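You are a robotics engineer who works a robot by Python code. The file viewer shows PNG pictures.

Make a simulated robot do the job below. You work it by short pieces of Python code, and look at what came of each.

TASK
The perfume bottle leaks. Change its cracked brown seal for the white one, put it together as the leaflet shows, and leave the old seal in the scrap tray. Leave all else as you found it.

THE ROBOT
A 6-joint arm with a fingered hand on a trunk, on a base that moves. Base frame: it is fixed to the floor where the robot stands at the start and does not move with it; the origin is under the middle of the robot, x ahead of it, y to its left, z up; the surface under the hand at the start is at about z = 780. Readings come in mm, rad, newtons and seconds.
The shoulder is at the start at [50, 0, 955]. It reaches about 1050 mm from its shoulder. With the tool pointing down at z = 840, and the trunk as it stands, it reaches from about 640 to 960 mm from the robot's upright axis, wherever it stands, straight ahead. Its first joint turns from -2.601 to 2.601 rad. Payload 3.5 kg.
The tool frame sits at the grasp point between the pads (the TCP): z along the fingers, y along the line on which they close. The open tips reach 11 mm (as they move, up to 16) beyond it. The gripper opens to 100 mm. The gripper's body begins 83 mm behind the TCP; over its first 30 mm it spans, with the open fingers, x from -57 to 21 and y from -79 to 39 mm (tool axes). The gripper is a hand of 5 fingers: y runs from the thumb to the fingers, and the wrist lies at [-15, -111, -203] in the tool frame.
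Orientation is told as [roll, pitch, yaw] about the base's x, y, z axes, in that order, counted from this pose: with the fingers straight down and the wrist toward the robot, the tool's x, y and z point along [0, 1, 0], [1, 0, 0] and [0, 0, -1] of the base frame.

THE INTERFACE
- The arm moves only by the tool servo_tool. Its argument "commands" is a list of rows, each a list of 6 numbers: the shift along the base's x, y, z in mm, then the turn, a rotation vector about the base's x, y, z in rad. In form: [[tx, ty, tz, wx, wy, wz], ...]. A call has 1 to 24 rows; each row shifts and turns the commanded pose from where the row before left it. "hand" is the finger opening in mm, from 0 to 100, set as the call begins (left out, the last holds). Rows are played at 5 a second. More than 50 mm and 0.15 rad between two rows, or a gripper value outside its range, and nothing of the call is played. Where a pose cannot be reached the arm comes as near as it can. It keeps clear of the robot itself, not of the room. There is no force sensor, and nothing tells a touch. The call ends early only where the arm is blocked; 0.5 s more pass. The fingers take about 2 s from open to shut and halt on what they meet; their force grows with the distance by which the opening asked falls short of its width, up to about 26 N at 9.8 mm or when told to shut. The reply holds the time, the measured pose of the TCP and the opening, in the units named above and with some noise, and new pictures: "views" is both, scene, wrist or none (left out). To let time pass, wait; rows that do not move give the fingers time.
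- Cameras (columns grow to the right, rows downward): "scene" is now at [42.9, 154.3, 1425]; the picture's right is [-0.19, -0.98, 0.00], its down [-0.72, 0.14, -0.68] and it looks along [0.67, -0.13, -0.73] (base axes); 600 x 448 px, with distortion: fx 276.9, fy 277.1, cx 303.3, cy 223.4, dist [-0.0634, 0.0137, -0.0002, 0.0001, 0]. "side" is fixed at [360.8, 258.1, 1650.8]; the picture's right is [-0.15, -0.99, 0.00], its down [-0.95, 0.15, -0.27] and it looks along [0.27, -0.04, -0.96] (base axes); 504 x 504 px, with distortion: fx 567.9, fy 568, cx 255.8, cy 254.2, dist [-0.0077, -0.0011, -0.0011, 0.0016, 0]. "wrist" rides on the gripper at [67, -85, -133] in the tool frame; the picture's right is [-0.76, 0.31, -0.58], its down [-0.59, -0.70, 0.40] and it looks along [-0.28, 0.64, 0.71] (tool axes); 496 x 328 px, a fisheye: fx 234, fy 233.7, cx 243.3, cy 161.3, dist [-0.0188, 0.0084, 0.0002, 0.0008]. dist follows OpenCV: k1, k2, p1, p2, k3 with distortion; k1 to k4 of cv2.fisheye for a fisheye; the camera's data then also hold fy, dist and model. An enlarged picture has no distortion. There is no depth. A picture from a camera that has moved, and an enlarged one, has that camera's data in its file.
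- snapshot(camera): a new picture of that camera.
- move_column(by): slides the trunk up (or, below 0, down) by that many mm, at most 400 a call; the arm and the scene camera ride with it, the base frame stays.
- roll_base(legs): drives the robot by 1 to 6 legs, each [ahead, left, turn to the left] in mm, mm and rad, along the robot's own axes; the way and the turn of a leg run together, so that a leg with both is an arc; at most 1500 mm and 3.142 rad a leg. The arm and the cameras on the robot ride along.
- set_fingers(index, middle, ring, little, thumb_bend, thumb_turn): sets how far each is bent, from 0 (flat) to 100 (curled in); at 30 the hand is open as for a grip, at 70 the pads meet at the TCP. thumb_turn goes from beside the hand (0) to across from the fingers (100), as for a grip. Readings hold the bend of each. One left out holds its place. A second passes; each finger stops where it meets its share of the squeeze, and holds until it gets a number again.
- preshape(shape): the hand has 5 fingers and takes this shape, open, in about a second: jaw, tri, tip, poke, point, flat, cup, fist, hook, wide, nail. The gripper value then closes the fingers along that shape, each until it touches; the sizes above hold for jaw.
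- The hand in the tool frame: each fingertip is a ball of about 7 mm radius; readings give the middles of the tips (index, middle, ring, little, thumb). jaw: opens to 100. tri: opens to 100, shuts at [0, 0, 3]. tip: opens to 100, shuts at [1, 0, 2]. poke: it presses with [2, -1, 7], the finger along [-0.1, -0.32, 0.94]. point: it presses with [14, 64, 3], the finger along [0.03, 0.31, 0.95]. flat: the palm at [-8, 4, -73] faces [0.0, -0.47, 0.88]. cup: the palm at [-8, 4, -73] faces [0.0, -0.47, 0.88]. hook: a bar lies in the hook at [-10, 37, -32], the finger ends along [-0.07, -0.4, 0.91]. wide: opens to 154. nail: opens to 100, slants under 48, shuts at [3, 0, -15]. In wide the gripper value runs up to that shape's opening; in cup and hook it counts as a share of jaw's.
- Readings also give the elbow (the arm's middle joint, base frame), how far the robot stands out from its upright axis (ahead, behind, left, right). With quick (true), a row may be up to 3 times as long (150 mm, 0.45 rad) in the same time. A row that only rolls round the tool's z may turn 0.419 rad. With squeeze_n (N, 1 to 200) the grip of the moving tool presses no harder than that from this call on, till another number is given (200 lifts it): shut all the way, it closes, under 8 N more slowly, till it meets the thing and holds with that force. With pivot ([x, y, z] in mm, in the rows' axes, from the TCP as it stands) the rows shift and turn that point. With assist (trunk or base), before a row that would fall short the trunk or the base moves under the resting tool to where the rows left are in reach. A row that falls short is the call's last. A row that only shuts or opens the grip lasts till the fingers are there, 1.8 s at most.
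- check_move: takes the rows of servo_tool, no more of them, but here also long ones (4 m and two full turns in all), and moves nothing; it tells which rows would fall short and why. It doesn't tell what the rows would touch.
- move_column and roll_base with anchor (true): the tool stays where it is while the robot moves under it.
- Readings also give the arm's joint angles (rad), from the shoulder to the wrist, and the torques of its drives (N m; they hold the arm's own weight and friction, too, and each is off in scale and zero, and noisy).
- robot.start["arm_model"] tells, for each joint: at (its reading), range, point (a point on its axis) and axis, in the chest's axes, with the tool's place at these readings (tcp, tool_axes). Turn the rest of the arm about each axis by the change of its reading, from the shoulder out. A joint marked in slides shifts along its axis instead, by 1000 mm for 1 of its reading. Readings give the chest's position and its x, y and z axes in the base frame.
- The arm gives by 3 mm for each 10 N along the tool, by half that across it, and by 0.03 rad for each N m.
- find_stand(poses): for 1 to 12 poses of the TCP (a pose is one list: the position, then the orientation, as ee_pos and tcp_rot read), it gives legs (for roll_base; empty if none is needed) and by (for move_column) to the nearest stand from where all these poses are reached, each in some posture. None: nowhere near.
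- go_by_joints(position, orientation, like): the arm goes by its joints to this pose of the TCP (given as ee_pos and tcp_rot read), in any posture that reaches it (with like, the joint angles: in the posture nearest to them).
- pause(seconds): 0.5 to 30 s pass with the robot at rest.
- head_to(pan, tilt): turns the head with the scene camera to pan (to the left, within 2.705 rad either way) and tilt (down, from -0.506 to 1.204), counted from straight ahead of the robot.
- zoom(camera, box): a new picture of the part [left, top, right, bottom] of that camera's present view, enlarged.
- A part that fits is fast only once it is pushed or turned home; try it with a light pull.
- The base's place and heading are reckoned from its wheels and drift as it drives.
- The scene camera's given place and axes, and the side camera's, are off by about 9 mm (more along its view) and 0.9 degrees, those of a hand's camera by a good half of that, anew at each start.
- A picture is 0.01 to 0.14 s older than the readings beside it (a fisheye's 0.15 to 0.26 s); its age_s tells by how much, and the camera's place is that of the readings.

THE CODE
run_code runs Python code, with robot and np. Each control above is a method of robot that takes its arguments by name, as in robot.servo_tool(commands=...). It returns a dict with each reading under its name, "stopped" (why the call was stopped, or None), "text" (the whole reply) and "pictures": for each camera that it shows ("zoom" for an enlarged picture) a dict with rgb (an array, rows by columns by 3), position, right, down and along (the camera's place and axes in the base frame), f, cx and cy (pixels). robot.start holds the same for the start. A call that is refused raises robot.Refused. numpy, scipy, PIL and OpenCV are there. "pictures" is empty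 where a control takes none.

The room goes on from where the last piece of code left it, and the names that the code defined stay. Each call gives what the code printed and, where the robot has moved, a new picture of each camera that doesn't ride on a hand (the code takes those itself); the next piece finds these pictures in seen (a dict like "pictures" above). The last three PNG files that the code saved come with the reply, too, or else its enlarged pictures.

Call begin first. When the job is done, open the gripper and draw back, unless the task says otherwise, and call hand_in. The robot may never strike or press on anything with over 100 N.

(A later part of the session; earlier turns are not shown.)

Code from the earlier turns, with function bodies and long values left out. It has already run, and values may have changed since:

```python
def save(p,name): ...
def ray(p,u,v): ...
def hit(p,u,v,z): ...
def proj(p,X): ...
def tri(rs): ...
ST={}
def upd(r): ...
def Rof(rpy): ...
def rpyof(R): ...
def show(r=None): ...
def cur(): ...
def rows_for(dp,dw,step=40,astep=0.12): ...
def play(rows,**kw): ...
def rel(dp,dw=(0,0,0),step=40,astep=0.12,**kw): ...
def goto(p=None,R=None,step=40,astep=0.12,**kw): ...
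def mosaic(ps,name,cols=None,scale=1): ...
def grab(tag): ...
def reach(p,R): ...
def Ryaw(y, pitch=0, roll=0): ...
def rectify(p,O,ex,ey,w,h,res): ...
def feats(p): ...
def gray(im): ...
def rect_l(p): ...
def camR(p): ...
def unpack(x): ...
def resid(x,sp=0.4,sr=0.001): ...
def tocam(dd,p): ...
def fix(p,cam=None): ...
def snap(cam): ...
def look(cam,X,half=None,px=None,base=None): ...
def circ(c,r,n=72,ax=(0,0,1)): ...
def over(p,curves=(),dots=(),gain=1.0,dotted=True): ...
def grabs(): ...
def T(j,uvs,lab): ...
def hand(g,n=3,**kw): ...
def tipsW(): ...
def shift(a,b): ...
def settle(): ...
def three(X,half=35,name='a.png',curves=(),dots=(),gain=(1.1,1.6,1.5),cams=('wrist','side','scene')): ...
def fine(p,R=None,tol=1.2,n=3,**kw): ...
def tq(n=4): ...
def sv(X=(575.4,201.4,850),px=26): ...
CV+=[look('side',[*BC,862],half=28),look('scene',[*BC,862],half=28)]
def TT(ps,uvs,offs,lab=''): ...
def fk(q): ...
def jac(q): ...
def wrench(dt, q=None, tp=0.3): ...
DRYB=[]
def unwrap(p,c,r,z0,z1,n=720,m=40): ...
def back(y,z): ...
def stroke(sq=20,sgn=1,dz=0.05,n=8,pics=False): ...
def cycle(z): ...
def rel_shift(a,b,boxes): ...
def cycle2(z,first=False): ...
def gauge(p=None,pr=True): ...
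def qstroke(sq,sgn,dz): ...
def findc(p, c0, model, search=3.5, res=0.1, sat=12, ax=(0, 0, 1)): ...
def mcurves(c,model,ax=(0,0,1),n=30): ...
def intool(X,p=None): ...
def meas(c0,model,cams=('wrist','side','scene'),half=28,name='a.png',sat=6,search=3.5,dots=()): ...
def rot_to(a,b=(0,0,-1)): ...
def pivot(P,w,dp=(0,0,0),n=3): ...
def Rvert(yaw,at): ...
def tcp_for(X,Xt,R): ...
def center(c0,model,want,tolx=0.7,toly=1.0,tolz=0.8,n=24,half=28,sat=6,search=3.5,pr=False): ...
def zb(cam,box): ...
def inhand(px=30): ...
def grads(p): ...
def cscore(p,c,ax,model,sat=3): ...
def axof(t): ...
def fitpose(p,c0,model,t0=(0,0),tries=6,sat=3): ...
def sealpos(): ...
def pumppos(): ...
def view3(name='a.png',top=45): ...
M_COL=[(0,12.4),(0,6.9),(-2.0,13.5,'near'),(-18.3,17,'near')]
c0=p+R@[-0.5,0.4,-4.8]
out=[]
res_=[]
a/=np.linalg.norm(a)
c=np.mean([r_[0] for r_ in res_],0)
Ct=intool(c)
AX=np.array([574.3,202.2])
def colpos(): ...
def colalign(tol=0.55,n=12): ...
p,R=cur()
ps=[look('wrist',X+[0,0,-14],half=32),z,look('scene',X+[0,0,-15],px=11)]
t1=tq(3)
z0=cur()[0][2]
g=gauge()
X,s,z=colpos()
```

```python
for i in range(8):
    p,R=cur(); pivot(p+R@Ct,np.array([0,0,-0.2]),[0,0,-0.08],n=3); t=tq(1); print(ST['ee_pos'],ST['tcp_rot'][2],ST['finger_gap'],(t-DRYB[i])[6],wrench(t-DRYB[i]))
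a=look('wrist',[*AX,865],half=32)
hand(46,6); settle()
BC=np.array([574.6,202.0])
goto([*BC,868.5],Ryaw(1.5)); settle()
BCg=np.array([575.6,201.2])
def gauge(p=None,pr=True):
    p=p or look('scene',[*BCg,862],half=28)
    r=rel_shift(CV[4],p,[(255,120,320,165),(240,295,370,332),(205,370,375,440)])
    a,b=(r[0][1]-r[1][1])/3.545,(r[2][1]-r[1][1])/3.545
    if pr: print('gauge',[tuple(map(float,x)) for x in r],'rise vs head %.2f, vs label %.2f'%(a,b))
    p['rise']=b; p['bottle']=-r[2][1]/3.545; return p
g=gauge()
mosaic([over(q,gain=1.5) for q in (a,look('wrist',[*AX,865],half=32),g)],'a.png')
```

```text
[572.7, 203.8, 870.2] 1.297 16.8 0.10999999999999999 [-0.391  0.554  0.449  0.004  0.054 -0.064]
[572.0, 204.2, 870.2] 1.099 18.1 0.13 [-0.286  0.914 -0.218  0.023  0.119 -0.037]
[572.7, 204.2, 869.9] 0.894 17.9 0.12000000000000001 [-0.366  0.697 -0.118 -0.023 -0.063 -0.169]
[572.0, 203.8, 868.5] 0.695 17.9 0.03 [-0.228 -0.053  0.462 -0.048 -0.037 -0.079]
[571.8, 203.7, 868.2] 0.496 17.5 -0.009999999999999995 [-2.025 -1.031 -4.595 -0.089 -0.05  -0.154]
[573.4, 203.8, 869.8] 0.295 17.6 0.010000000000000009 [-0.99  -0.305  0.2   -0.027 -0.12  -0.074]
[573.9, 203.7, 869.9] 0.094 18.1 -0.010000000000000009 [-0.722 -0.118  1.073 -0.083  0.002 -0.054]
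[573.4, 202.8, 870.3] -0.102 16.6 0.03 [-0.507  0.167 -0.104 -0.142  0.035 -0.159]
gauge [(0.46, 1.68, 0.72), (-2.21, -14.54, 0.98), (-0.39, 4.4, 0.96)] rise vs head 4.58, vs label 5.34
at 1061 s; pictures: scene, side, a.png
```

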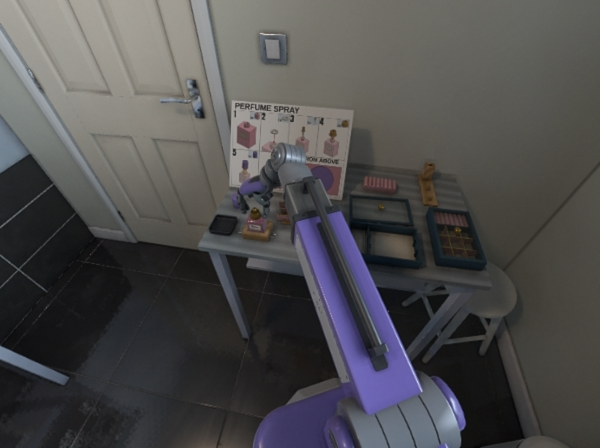

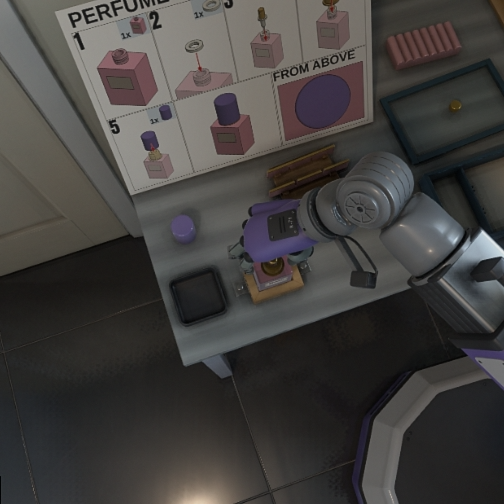

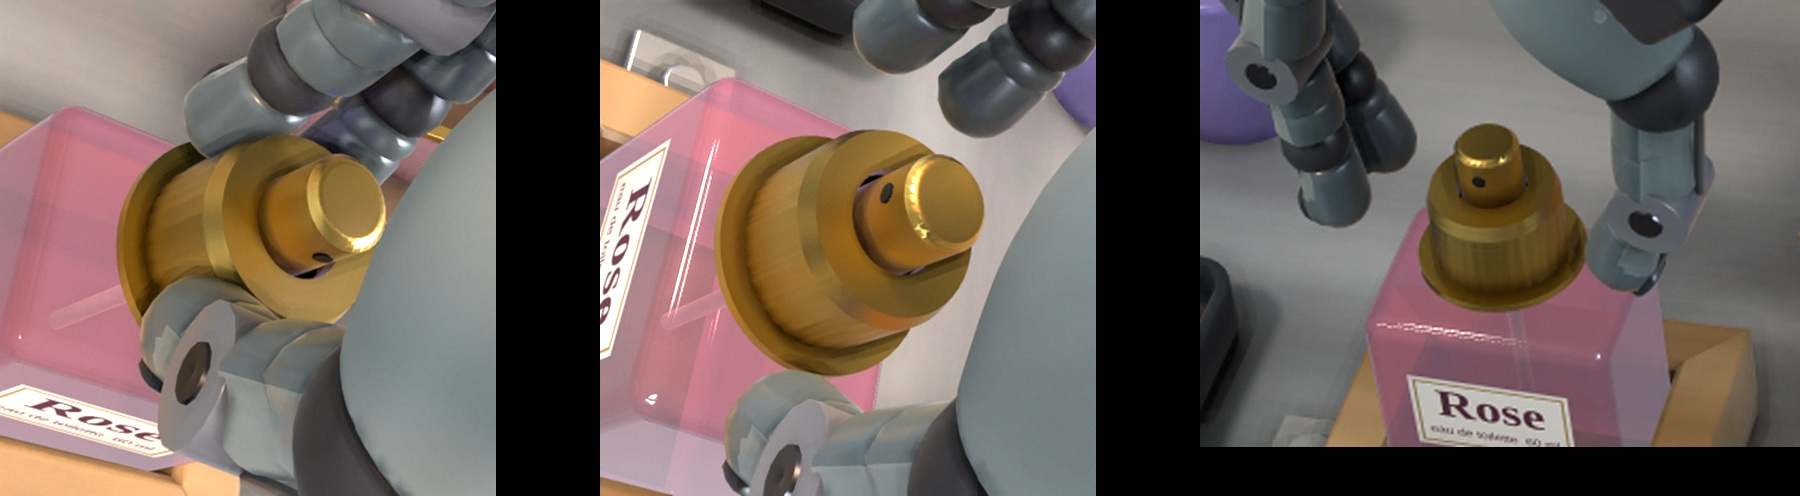

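```python
BC=np.array([575.2,201.6])
def cw(sq=11,fine_=False):
    global g
    hand(0,8,squeeze_n=sq); ft=ST['fingertips']; print(' tips',ft[0],ft[1],ft[4],ST['ee_pos'])
    if fine_:
        for i in range(8):
            r=rel([0,0,-0.06],[0,0,-0.2],astep=0.07); t=tq(1); print('  ',ST['tcp_rot'][2],ST['finger_gap'],round((t-DRYB[i])[6],2),wrench(t-DRYB[i]))
            if r['stopped']: break
    else:
        rel([0,0,-0.5],[0,0,-1.6],astep=0.07); t=tq(1); print('  ',ST['ee_pos'],ST['finger_gap'],round((t-DRYB[7])[6],2),wrench(t-DRYB[7]))
    hand(46,6); back(1.5,863.2+max(0,g['rise']-0.5)); g=gauge(); return g
back(1.5,868)
GS=[cw() for k in range(4)]
mosaic([over(q,gain=1.5) for q in GS],'a.png',cols=2)
```

```text
tips [9.1, 15.6, 4.1] [-9.3, 14.8, 3.9] [-0.1, -19.1, 3.0] [576.9, 202.1, 867.7]
   [576.3, 202.2, 868.2] 18.1 0.08 [ 0.807  0.845  0.613  0.028  0.012 -0.024]
gauge [(-1.78, 1.97, 0.69), (-4.32, -12.57, 0.98), (-2.54, 4.58, 0.95)] rise vs head 4.10, vs label 4.84
 tips [8.1, 18.0, 2.1] [-9.5, 17.1, 4.1] [-0.8, -17.9, 1.4] [574.6, 200.6, 867.6]
   [575.7, 199.9, 867.6] 22.0 0.05 [ 0.493  0.112  1.805 -0.028 -0.024 -0.047]
gauge [(-2.06, 2.97, 0.68), (-4.49, -9.88, 0.98), (-2.61, 5.7, 0.95)] rise vs head 3.62, vs label 4.39
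 tips [9.2, 13.9, 4.2] [-9.1, 13.5, 4.1] [0.0, -20.4, 3.0] [575.0, 202.2, 867.3]
   [574.5, 203.1, 866.6] 16.7 0.0 [-1.197  1.003 -2.616  0.041  0.096  0.011]
gauge [(-4.46, 1.37, 0.68), (-6.84, -9.78, 0.98), (-3.58, 4.11, 0.97)] rise vs head 3.15, vs label 3.92
 tips [8.8, 16.5, 3.8] [-8.0, 15.5, 3.3] [0.4, -17.4, 3.5] [574.4, 199.4, 866.1]
   [574.1, 199.3, 865.9] 19.1 0.05 [ 0.562  0.676  0.835 -0.099 -0.053 -0.085]
gauge [(-1.44, 2.35, 0.71), (-3.51, -7.02, 0.98), (-2.76, 4.8, 0.94)] rise vs head 2.64, vs label 3.33
at 1127 s; pictures: scene, side, a.png
```

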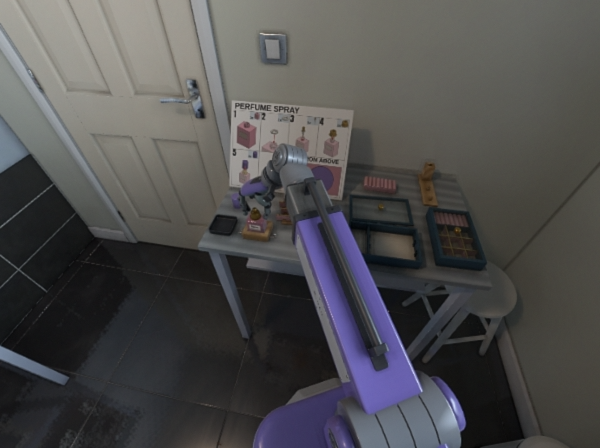

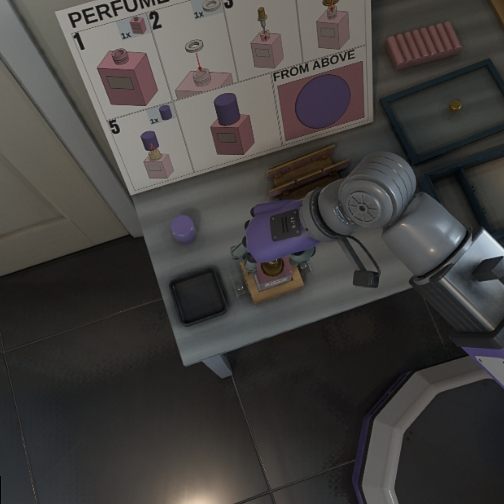

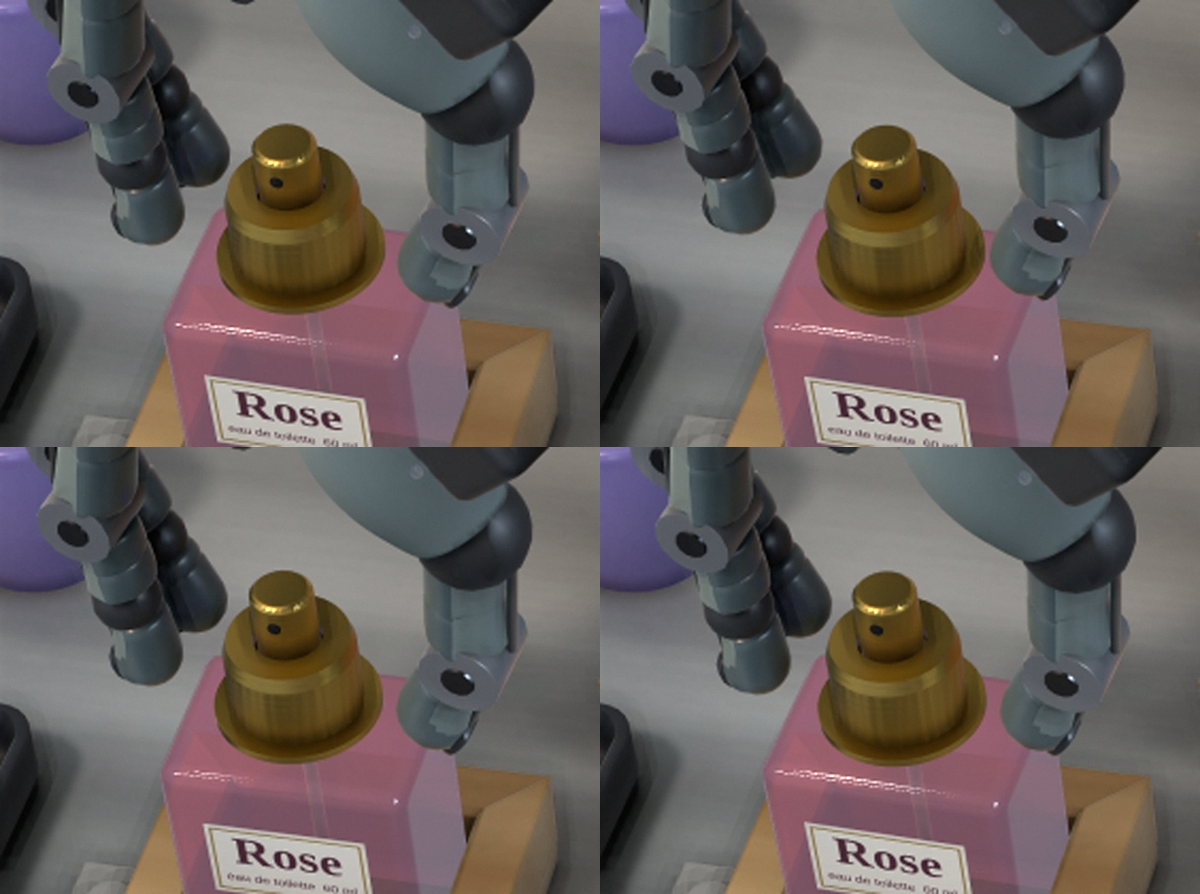

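```python
GS=[cw() for k in range(4)]
mosaic([over(q,gain=1.5) for q in GS[-2:]],'a.png',cols=2)
```

```text
tips [9.1, 18.8, 4.6] [-9.5, 15.6, 4.3] [0.1, -18.1, 3.1] [575.2, 200.1, 865.8]
   [576.7, 202.8, 867.7] 22.1 0.11 [ 0.782  1.153  0.647  0.027  0.016 -0.05 ]
gauge [(-2.44, 1.73, 0.69), (-3.99, -6.01, 0.98), (-2.13, 4.49, 0.98)] rise vs head 2.18, vs label 2.96
 tips [9.7, 15.4, 3.7] [-9.1, 14.4, 3.8] [-0.2, -18.5, 3.0] [575.0, 202.0, 865.9]
   [573.5, 202.1, 864.4] 21.3 0.08 [-0.16   0.764  0.568  0.103 -0.087  0.018]
gauge [(-1.29, 2.2, 0.63), (-2.14, -3.78, 0.98), (-2.46, 4.96, 0.94)] rise vs head 1.69, vs label 2.47
 tips [9.6, 14.6, 3.7] [-9.0, 14.3, 3.1] [-0.1, -18.1, 3.1] [574.9, 202.1, 865.2]
   [576.1, 199.7, 864.0] 17.2 0.03 [ 0.219 -0.28   1.509 -0.01   0.048 -0.038]
gauge [(-2.23, 1.89, 0.72), (-2.59, -2.56, 0.98), (-3.97, 4.44, 0.93)] rise vs head 1.26, vs label 1.97
 tips [9.4, 14.1, 3.1] [-9.1, 11.9, 3.0] [-0.7, -20.3, 2.6] [577.4, 202.6, 866.6]
   [575.7, 202.2, 866.0] 19.6 0.1 [ 0.295  1.209  0.098  0.032  0.068 -0.051]
gauge [(0.52, 1.87, 0.64), (1.37, -1.58, 0.97), (-0.27, 4.47, 0.96)] rise vs head 0.97, vs label 1.71
at 1190 s; pictures: scene, side, a.png
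```

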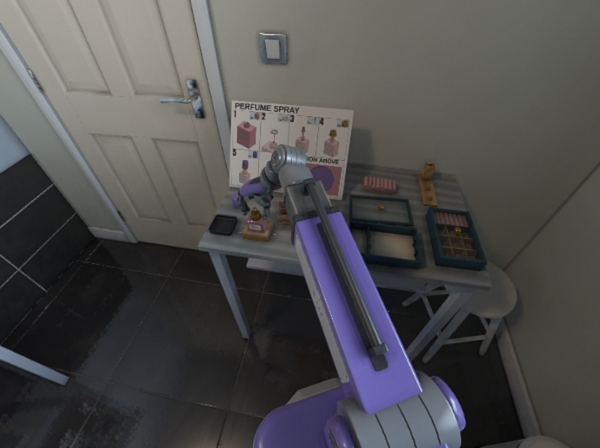

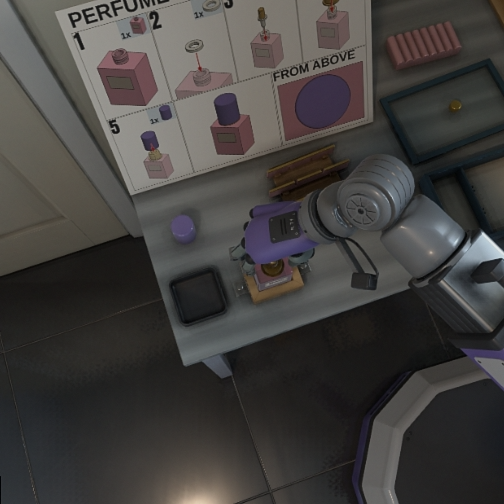

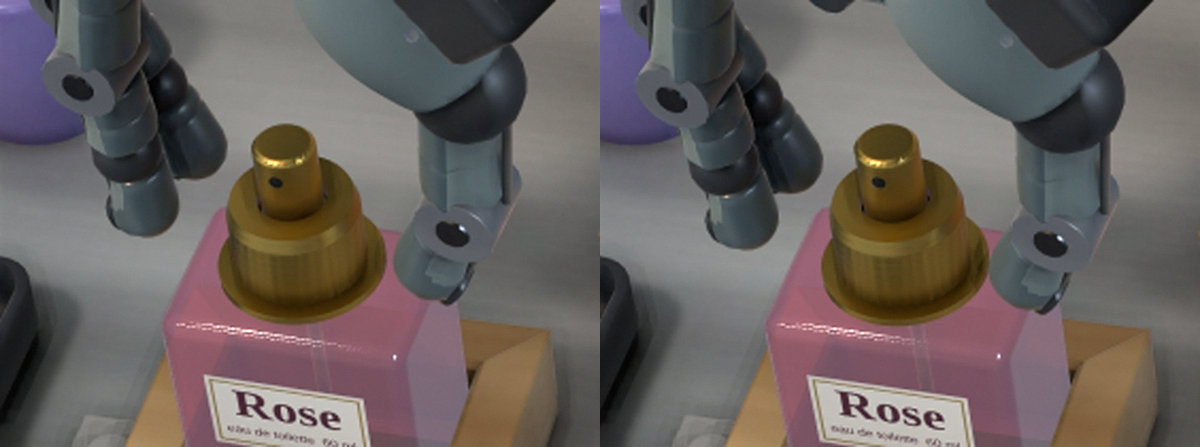

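```python
print(g)
show()
```

```text
{'position': array([  68.967, -123.283, 1433.891]), 'right': array([ 0.331, -0.944,  0.005]), 'down': array([-0.68 , -0.242, -0.692]), 'along': array([ 0.654,  0.226, -0.722]), 'f': np.float64(4041.1732359829216), 'cx': 1000.1, 'cy': 361.2, 'age_s': 0.025, 'rgb': array([[[ 90,  81, 117],
        [ 89,  80, 116],
        [ 90,  81, 117],
        ...,
        [ 87,  83,  80],
        [ 89,  86,  81],
        [ 90,  86,  81]],

       [[ 90,  80, 118],
        [ 90,  80, 117],
        [ 89,  79, 117],
        ...,
        [ 88,  85,  81],
        [ 88,  85,  81],
        [ 89,  85,  80]],

       [[ 88,  78, 117],
        [ 88,  78, 117],
        [ 87,  77, 117],
        ...,
        [ 90,  86,  82],
        [ 88,  85,  81],
        [ 90,  86,  82]],

       ...,

       [[ 26,  28,  28],
        [ 27,  28,  28],
        [ 27,  28,  28],
        ...,
        [ 59,  56,  55],
        [ 58,  55,  54],
        [ 59,  56,  56]],

       [[ 25,  28,  28],
        [ 27,  30,  30],
        [ 27,  28,  28],
        ...,
        [ 58,  57,  55],
        [ 58,  56,  55],
        [ 58,  57,  56]],

       [[ 26,  29,  29],
        [ 26,  29,  30],
        [ 26,  28,  29],
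        ...,
        [ 58,  58,  56],
        [ 58,  58,  56],
        [ 57,  57,  56]]], shape=(447, 600, 3), dtype=uint8), 'cam': 'scene', 'tcp': (array([573.3, 203. , 865. ]), array([[-0.997,  0.072, -0.002],
       [ 0.072,  0.997, -0.001],
       [ 0.002, -0.001, -1.   ]])), 'base': {'position': array([  68.967, -123.283, 1433.891]), 'right': array([ 0.331, -0.944,  0.005]), 'down': array([-0.68 , -0.242, -0.692]), 'along': array([ 0.654,  0.226, -0.722]), 'f': np.float64(276.6653980724103), 'cx': 303.3, 'cy': 223.4, 'fy': np.float64(276.8652286235642), 'dist': array([-0.063,  0.014, -0.   ,  0.   ,  0.   ]), 'model': 'radial', 'age_s': 0.025, 'fixed': True, 'cam': 'scene', 'tcp': (array([573.3, 203. , 865. ]), array([[-0.997,  0.072, -0.002],
       [ 0.072,  0.997, -0.001],
       [ 0.002, -0.001, -1.   ]]))}, 'q': [-0.019, 1.782, 0.0, 0.059, 0.478, -1.344, -0.841], 'fixed': True, 'rise': np.float64(1.7066290550070522), 'bottle': np.float64(-1.2609308885754584)}
t 1189.7 pos [573.3, 203.0, 865.0] rot [0.002, 0.001, 1.499] gap 47.3 stopped None
  q [-0.019, 1.782, 0.0, 0.059, 0.478, -1.344, -0.841] tq [0.59, 21.59, 0.8, 5.34, 0.9, 0.68, 0.12] trunk [-450.0, 260.0]
at 1190 s; pictures: none, as the robot has not moved
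```

```python
g=cw(sq=20,fine_=True)
mosaic([over(g,[],[],1.5)],'a.png')
```

```text
tips [8.4, 15.5, 3.0] [-9.2, 13.4, 3.1] [-0.2, -19.2, 2.5] [573.2, 202.9, 864.8]
   1.303 20.2 0.07 [ 0.133  0.915  2.528 -0.074 -0.03  -0.077]
   1.101 20.2 0.1 [ 0.181  1.013  2.284  0.016  0.053 -0.031]
   0.901 20.2 0.09 [ 0.025 -0.081  2.551  0.062 -0.054 -0.09 ]
   0.702 20.2 0.09 [ 0.238  0.502  0.999  0.045 -0.031 -0.074]
   0.503 19.7 0.11 [-1.072  0.684  1.467  0.136 -0.049 -0.011]
   0.302 19.7 0.07 [ 0.016  0.336  3.505 -0.038  0.044 -0.051]
   0.106 19.7 0.04 [-1.07   0.183  1.588  0.038  0.087 -0.001]
   -0.098 19.2 0.01 [-0.986  0.028  1.13   0.009  0.065 -0.015]
gauge [(-3.36, 1.45, 0.64), (-2.9, 0.29, 0.96), (-3.4, 4.3, 0.97)] rise vs head 0.33, vs label 1.13
at 1211 s; pictures: scene, side, a.png
```

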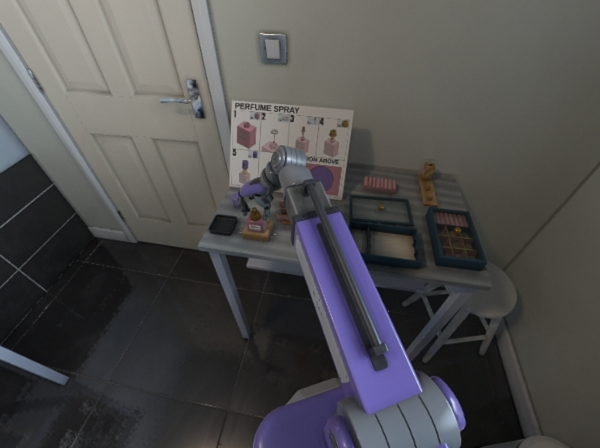

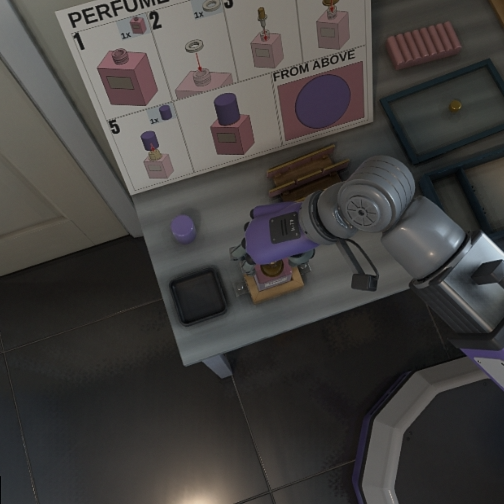

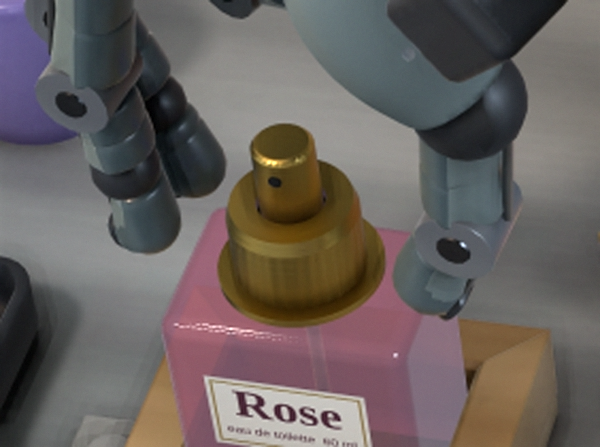

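```python
g=cw(sq=20,fine_=True)
mosaic([over(g,[],[],1.5)],'a.png')
```

```text
tips [9.6, 14.8, 4.0] [-8.0, 14.7, 4.0] [0.1, -19.2, 2.5] [574.8, 201.2, 863.2]
   1.301 18.5 0.08 [ 0.364  1.123  0.594 -0.072  0.001 -0.092]
   1.105 16.7 0.09 [-0.189  0.634  1.21  -0.078  0.011 -0.092]
   0.898 16.6 0.09 [ 0.013  0.245  2.143 -0.08  -0.    -0.117]
   0.701 16.0 0.03 [ 0.236  0.116  0.622 -0.023 -0.017 -0.05 ]
   0.501 17.9 0.11 [-0.688  0.461  0.794  0.027  0.06  -0.064]
   0.297 17.2 0.14 [-0.059  1.659  0.59   0.137  0.064  0.018]
   0.097 17.5 0.11 [ 0.674  1.541 -0.737  0.105 -0.003  0.007]
   -0.098 17.6 0.11 [-0.005  1.39  -0.825  0.088  0.028 -0.027]
gauge [(-2.3, -0.56, 0.7), (-2.82, 0.64, 0.99), (-1.69, 2.13, 0.98)] rise vs head -0.34, vs label 0.42
at 1234 s; pictures: scene, side, a.png
```

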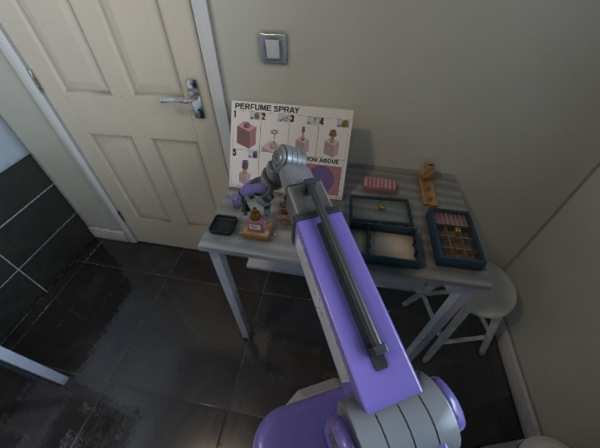

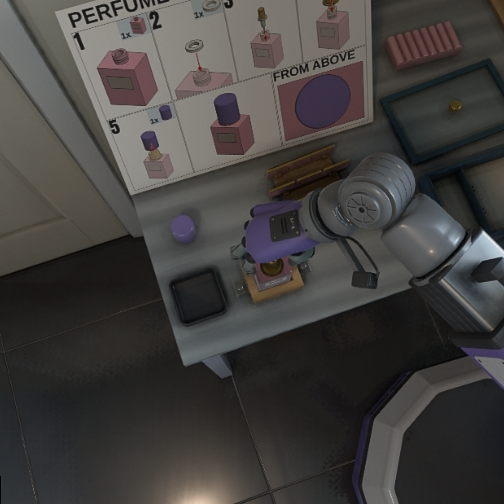

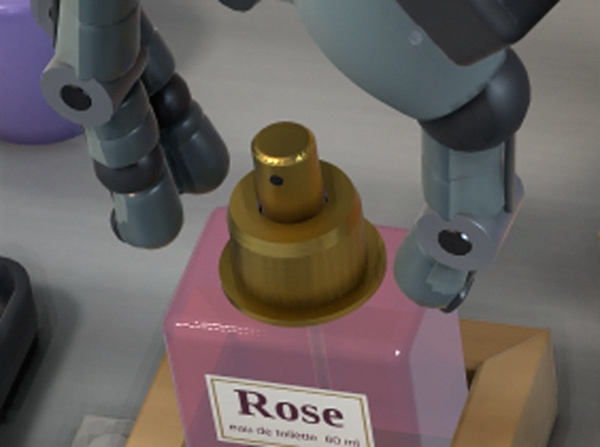

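```python
g=cw(sq=20,fine_=True)
mosaic([over(g,[],[],1.5)],'a.png')
```

```text
tips [9.1, 13.8, 2.9] [-8.5, 12.8, 3.9] [0.1, -18.3, 2.7] [574.8, 201.9, 865.6]
   1.303 18.1 0.08 [-0.107  0.055  1.958 -0.112  0.018 -0.08 ]
   1.105 15.4 0.08 [-0.225 -0.294  1.603 -0.198  0.07  -0.103]
   0.901 16.4 0.11 [0.288 0.04  2.111 0.058 0.164 0.005]
   0.703 16.0 0.14 [ 0.024  0.309  1.599  0.068  0.178 -0.018]
   0.504 15.1 0.18 [-1.014  1.09   0.369  0.129 -0.235 -0.167]
   0.302 14.9 0.16 [-0.06   1.031  0.202  0.068 -0.047 -0.114]
   0.108 14.5 0.27 [ 0.771  2.646  0.498  0.166  0.156 -0.072]
   -0.099 14.4 0.4 [ 0.267  4.006 -2.338  0.116  0.095 -0.28 ]
gauge [(0.4, 2.11, 0.66), (0.99, 3.76, 0.99), (0.71, 4.07, 0.98)] rise vs head -0.47, vs label 0.09
at 1256 s; pictures: scene, side, a.png
```

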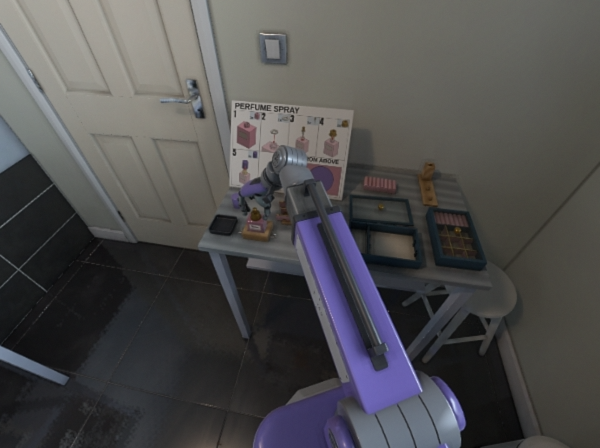

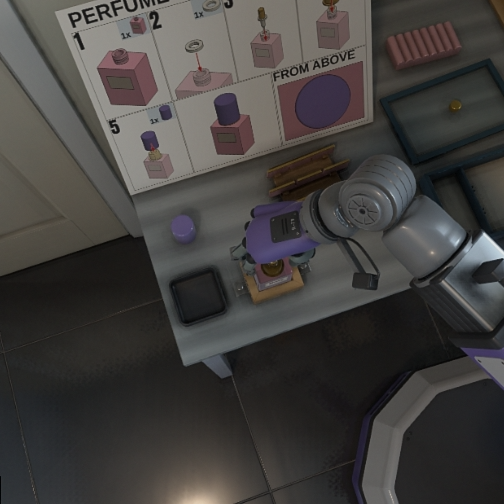

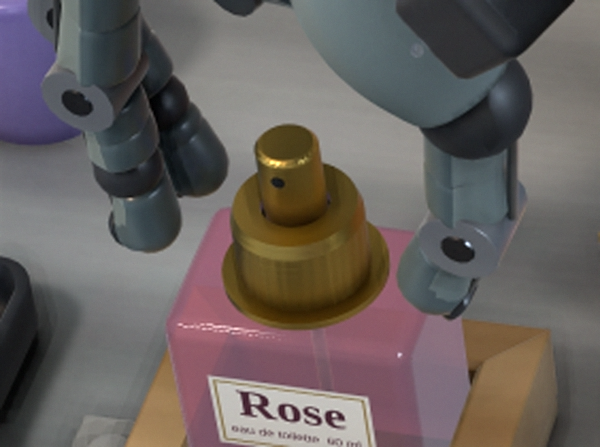

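```python
fine([*BC,862.5],Ryaw(1.5),tol=1.0)
hand(0,8,squeeze_n=24); ft=ST['fingertips']; print(' tips',ft[0],ft[1],ft[4],ST['ee_pos'])
for i in range(8):
    r=rel([0,0,0],[0,0,-0.1],astep=0.05); t=tq(1); d=t-DRYB[i//2]; print('  ',ST['tcp_rot'][2],ST['finger_gap'],round(d[6],2),wrench(d), ST['fingertips'][0],ST['fingertips'][1],ST['fingertips'][4])
    if r['stopped'] or d[6]>0.9: break
ps=three([*BC,850],half=45)
```

```text
tips [8.5, 14.6, 4.4] [-8.9, 15.7, 3.4] [0.4, -18.5, 3.5] [575.0, 201.7, 862.0]
   1.398 15.8 0.1 [-0.279 -0.837  2.686 -0.272  0.064 -0.089] [10.5, 14.0, 4.1] [-11.4, 13.8, 3.3] [-0.6, -18.3, 1.6]
   1.301 16.0 0.1 [ 0.282  0.308  1.887 -0.211 -0.014 -0.157] [10.1, 12.4, 2.7] [-11.4, 13.8, 3.3] [-1.9, -18.4, 1.8]
   1.203 14.8 0.21 [ 0.404  0.202  1.834 -0.181 -0.081 -0.351] [8.2, 14.4, 3.2] [-11.4, 13.8, 3.3] [-1.4, -17.9, 1.6]
   1.109 15.4 0.26 [ 1.058  0.286  1.133 -0.159 -0.142 -0.481] [6.1, 13.5, 4.6] [-11.4, 13.8, 3.3] [-1.4, -17.9, 1.6]
   1.009 15.4 0.29 [ 1.614  0.08   1.517 -0.046 -0.083 -0.454] [7.1, 13.1, 4.7] [-11.4, 13.8, 3.3] [-2.7, -17.9, 2.3]
   0.912 15.5 0.3 [ 1.339 -0.091  1.175 -0.198 -0.162 -0.579] [6.5, 13.9, 2.2] [-11.4, 13.8, 3.3] [-3.0, -19.3, 2.2]
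   0.805 15.5 0.24 [ 1.39  -1.986  0.929 -0.2   -0.216 -0.609] [6.5, 13.9, 2.2] [-11.4, 13.8, 3.3] [-3.2, -17.7, 2.4]
   0.712 15.4 0.3 [ 1.04  -1.789  1.015 -0.259 -0.304 -0.742] [6.5, 13.9, 2.2] [-11.4, 13.8, 3.3] [-3.9, -19.0, 2.1]
at 1272 s; pictures: scene, side, a.png
```

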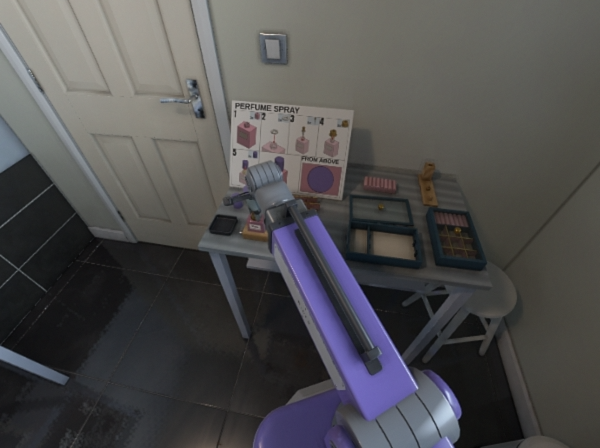

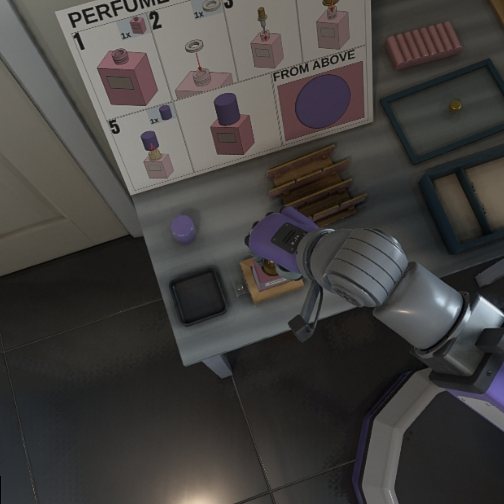

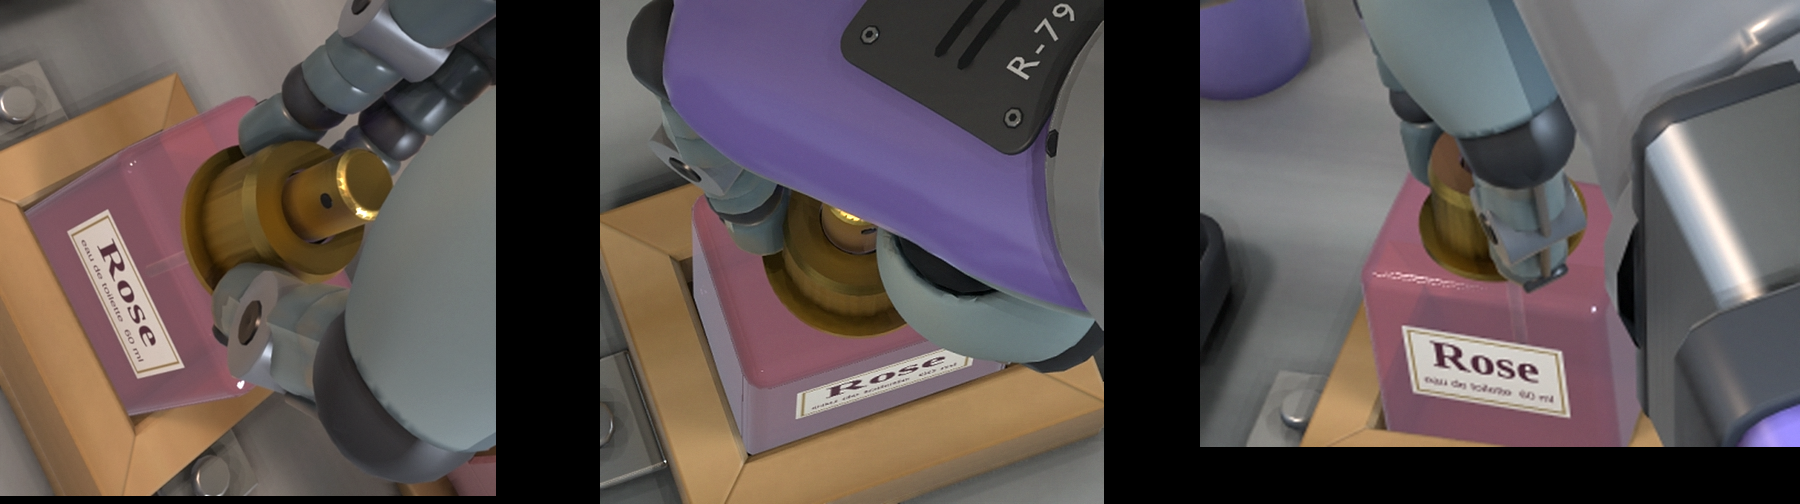

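```python
for i in range(8,16):
    r=rel([0,0,0],[0,0,-0.1],astep=0.05); t=tq(1); d=t-DRYB[i//2]; print('  ',ST['tcp_rot'][2],ST['finger_gap'],round(d[6],2),wrench(d), ST['fingertips'][0],ST['fingertips'][1],ST['fingertips'][4])
    if r['stopped'] or d[6]>1.0: break
hand(46,6); back(1.5,863.2); g=gauge()
T0=[look('scene',[*BC,860],half=20),look('wrist',[*BC,860],half=22),look('side',[*BC,862],half=20)]
mosaic([over(p,[],[],1.6) for p in T0],'a.png')
```

```text
0.608 15.2 0.43 [-2.845  0.114  1.163  0.075  0.265 -0.324] [5.9, 15.0, 4.0] [-10.6, 12.7, 2.6] [-2.3, -19.2, 1.6]
   0.511 14.4 0.48 [-3.146  2.524 -1.268  0.112  0.334 -0.283] [8.6, 15.2, 4.2] [-10.7, 11.7, 2.1] [-0.7, -18.4, 1.8]
   0.403 6.3 0.48 [-2.351  6.669 -6.21   0.882  0.411  0.364] [17.8, 13.2, 3.0] [-9.1, 8.4, 0.5] [2.6, -17.0, 2.0]
   0.301 14.1 0.57 [-2.228  7.817 -4.287  0.269  0.212 -0.178] [8.9, 16.8, 4.0] [-9.1, 8.6, 1.3] [0.6, -15.9, 2.9]
   0.208 14.2 0.42 [ 0.036  5.429 -6.067  0.379  0.318 -0.028] [8.7, 15.7, 4.1] [-8.5, 10.2, 1.6] [-1.2, -15.5, 1.7]
   0.102 14.2 0.41 [-0.204  3.891 -4.496  0.141  0.186 -0.278] [9.9, 16.4, 3.8] [-8.5, 10.2, 1.6] [-1.6, -15.9, 2.0]
   0.003 13.1 0.6 [ 3.51   9.878 -6.68   0.521  0.06   0.031] [8.2, 15.1, 4.1] [-9.6, 7.5, 1.2] [-2.0, -15.2, 0.9]
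   -0.101 13.4 0.5 [ 2.644  8.477 -5.877  0.487  0.073  0.058] [6.8, 15.5, 4.1] [-8.5, 7.4, 0.9] [-3.0, -13.8, 1.1]
gauge [(2.33, 2.24, 0.61), (2.73, 4.11, 0.99), (3.88, 4.82, 0.98)] rise vs head -0.53, vs label 0.20
at 1289 s; pictures: scene, side, a.png
```

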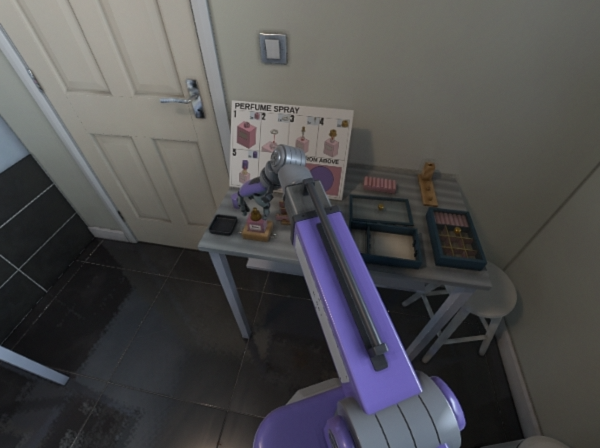

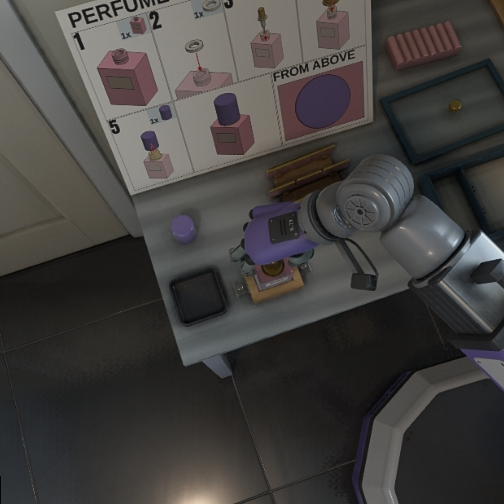

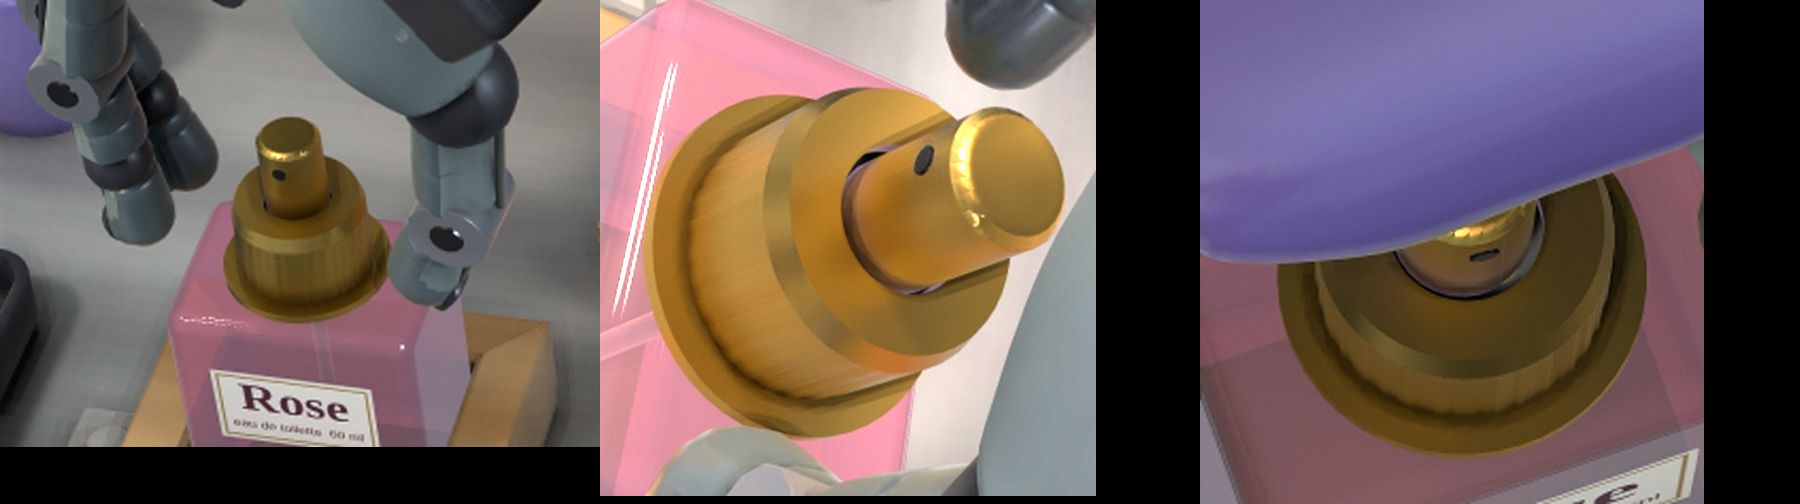

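```python
import cv2
from PIL import Image
def unwrap(p,c,r=13.5,z0=853,z1=864,a0=-3.9,a1=-1.6):
    A=np.arange(a0,a1,0.005); Z=np.arange(z1,z0,-0.1)
    AA,ZZ=np.meshgrid(A,Z)
    P=np.stack([c[0]+r*np.cos(AA),c[1]+r*np.sin(AA),ZZ],-1)-p['position']
    u=p['cx']+p['f']*(P@p['right'])/(P@p['along']); v=p['cy']+p['f']*(P@p['down'])/(P@p['along'])
    return cv2.remap(p['rgb'],u.astype('f4'),v.astype('f4'),cv2.INTER_LINEAR)
def grain(ps):
    out=[]
    for p in ps:
        X,s=findc(p,np.array([*BC,849.0]),M_COL,sat=6,search=3.5)
        im=unwrap(p,X,z0=X[2]+5,z1=X[2]+15).astype(float).mean(2); im=im-cv2.GaussianBlur(im,(0,0),14)
        out.append(im)
    return out
print(M_COL)
fine([*BC,862.0],Ryaw(1.5),tol=1.0)
hand(0,8,squeeze_n=200); ft=ST['fingertips']; print(' tips',ft[0],ft[1],ft[4],ST['ee_pos'])
for i in range(7):
    r=rel([0,0,0],[0,0,-0.1],astep=0.05); t=tq(1); d=t-DRYB[i//2]; print('  ',ST['tcp_rot'][2],ST['finger_gap'],round(d[6],2),wrench(d), ST['fingertips'][0],ST['fingertips'][1],ST['fingertips'][4])
    if r['stopped'] or d[6]>1.0: break
hand(46,6); back(1.5,863.2); g=gauge()
T1=[look('scene',[*BC,860],half=20),look('wrist',[*BC,860],half=22),look('side',[*BC,862],half=20)]
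mosaic([over(p,[],[],1.6) for p in T0+T1],'a.png',cols=3)
```

```text
[(0, 12.4), (0, 6.9), (-2.0, 13.5, 'near'), (-18.3, 17, 'near')]
 tips [8.0, 14.1, 2.7] [-9.3, 13.5, 4.7] [0.7, -19.8, 1.5] [575.8, 202.5, 862.2]
   1.395 18.0 0.12 [-1.161  0.065  0.37  -0.102  0.03  -0.091] [10.2, 14.0, 4.0] [-9.3, 13.5, 4.7] [-1.0, -19.1, 2.7]
   1.298 17.9 0.19 [-1.586 -0.909 -0.378 -0.049  0.076 -0.162] [9.0, 13.9, 2.7] [-8.7, 14.0, 3.8] [-1.6, -18.5, 2.8]
   1.199 14.9 0.3 [-3.498 -2.209 -2.937 -0.04   0.424 -0.066] [9.0, 13.9, 2.7] [-6.9, 14.1, 4.3] [-3.4, -18.8, 2.5]
   1.099 14.1 0.59 [-3.846  3.786 -3.147  0.147  0.594 -0.083] [10.7, 17.9, 4.7] [-9.4, 4.8, 0.0] [1.9, -16.3, 1.6]
   0.988 9.7 0.18 [ -7.961   6.07  -13.698   0.547   0.989   0.903] [8.2, 14.9, 4.6] [-9.8, -7.2, -4.8] [2.6, -14.6, 1.1]
   0.889 1.8 0.56 [-12.339   6.313 -14.708   0.889   1.358   0.874] [8.5, 11.4, 3.8] [-10.6, -8.3, -1.2] [-1.0, -10.2, 2.4]
   0.795 0.7 0.69 [-10.967   7.671 -14.475   1.245   1.492   0.956] [9.2, 12.2, 3.0] [-10.0, -7.4, -1.9] [-1.0, -9.6, 1.3]
gauge [(-2.55, 0.8, 0.65), (-2.57, 2.66, 0.99), (-1.09, 3.68, 0.96)] rise vs head -0.52, vs label 0.29
at 1307 s; pictures: scene, side, a.png
```

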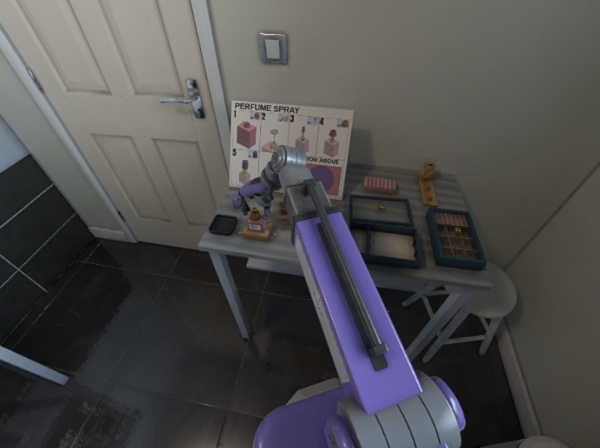

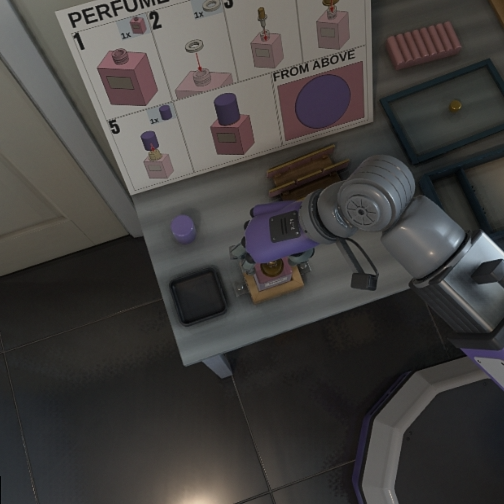

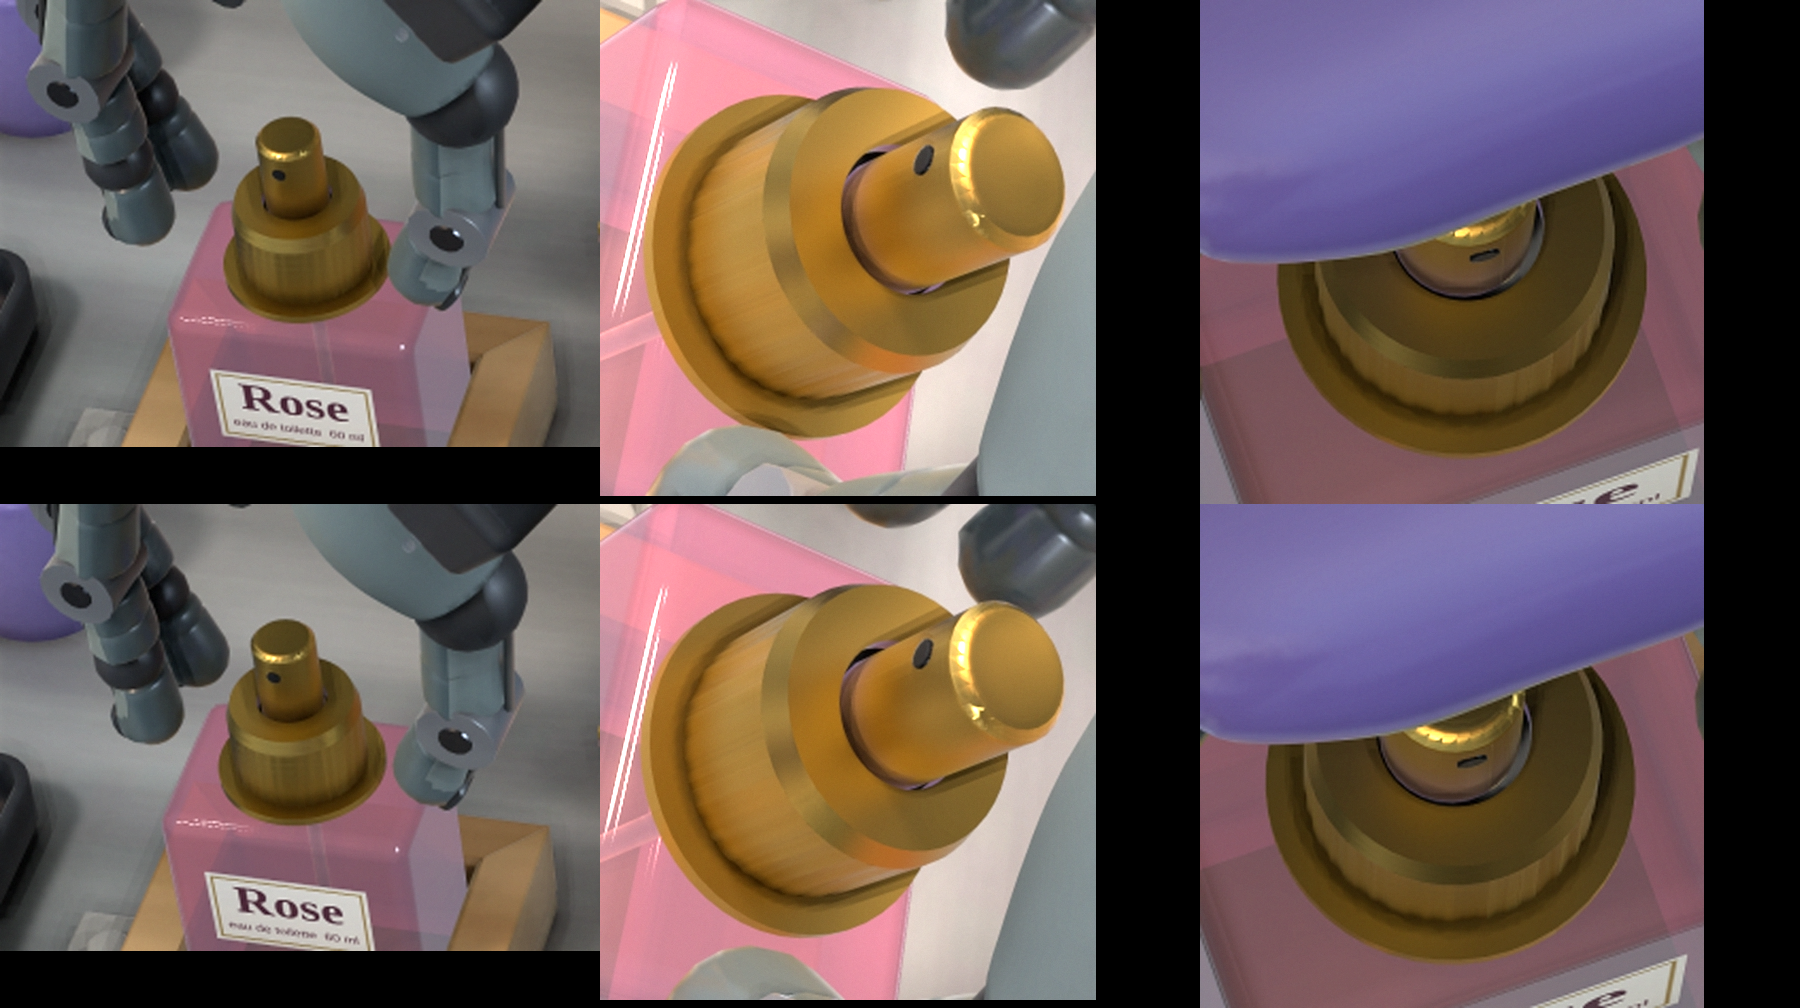

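```python
def grain1(p,a0=-4.2,a1=-1.2):
    X,s=findc(p,np.array([*BC,868.3]),M_COL,sat=6,search=3.5)
    im=unwrap(p,X,z0=X[2]-14,z1=X[2]-3,a0=a0,a1=a1).astype(float).mean(2); im=im-cv2.GaussianBlur(im,(0,0),12)
    print(p['cam'],X,round(s,2)); return im
G0=[grain1(p) for p in T0]; G1=[grain1(p) for p in T1]
rows=[]
for a,b in zip(G0,G1):
    rows+= [a,b,np.full((6,a.shape[1]),-30.)]
im=np.clip(128+np.vstack(rows)*18,0,255).astype('u1')
Image.fromarray(im).resize((im.shape[1]*2,int(im.shape[0]*1.4))).save('a.png')
```

```text
scene [574.8 200.8 868.3] 0.44
wrist [575.5 202.  868.3] 0.44
side [575.4 200.8 868.3] 0.38
scene [574.9 202.  868.3] 0.46
wrist [575.3 202.5 868.3] 0.42
side [575.4 201.9 868.3] 0.4
at 1307 s; pictures: a.png
```

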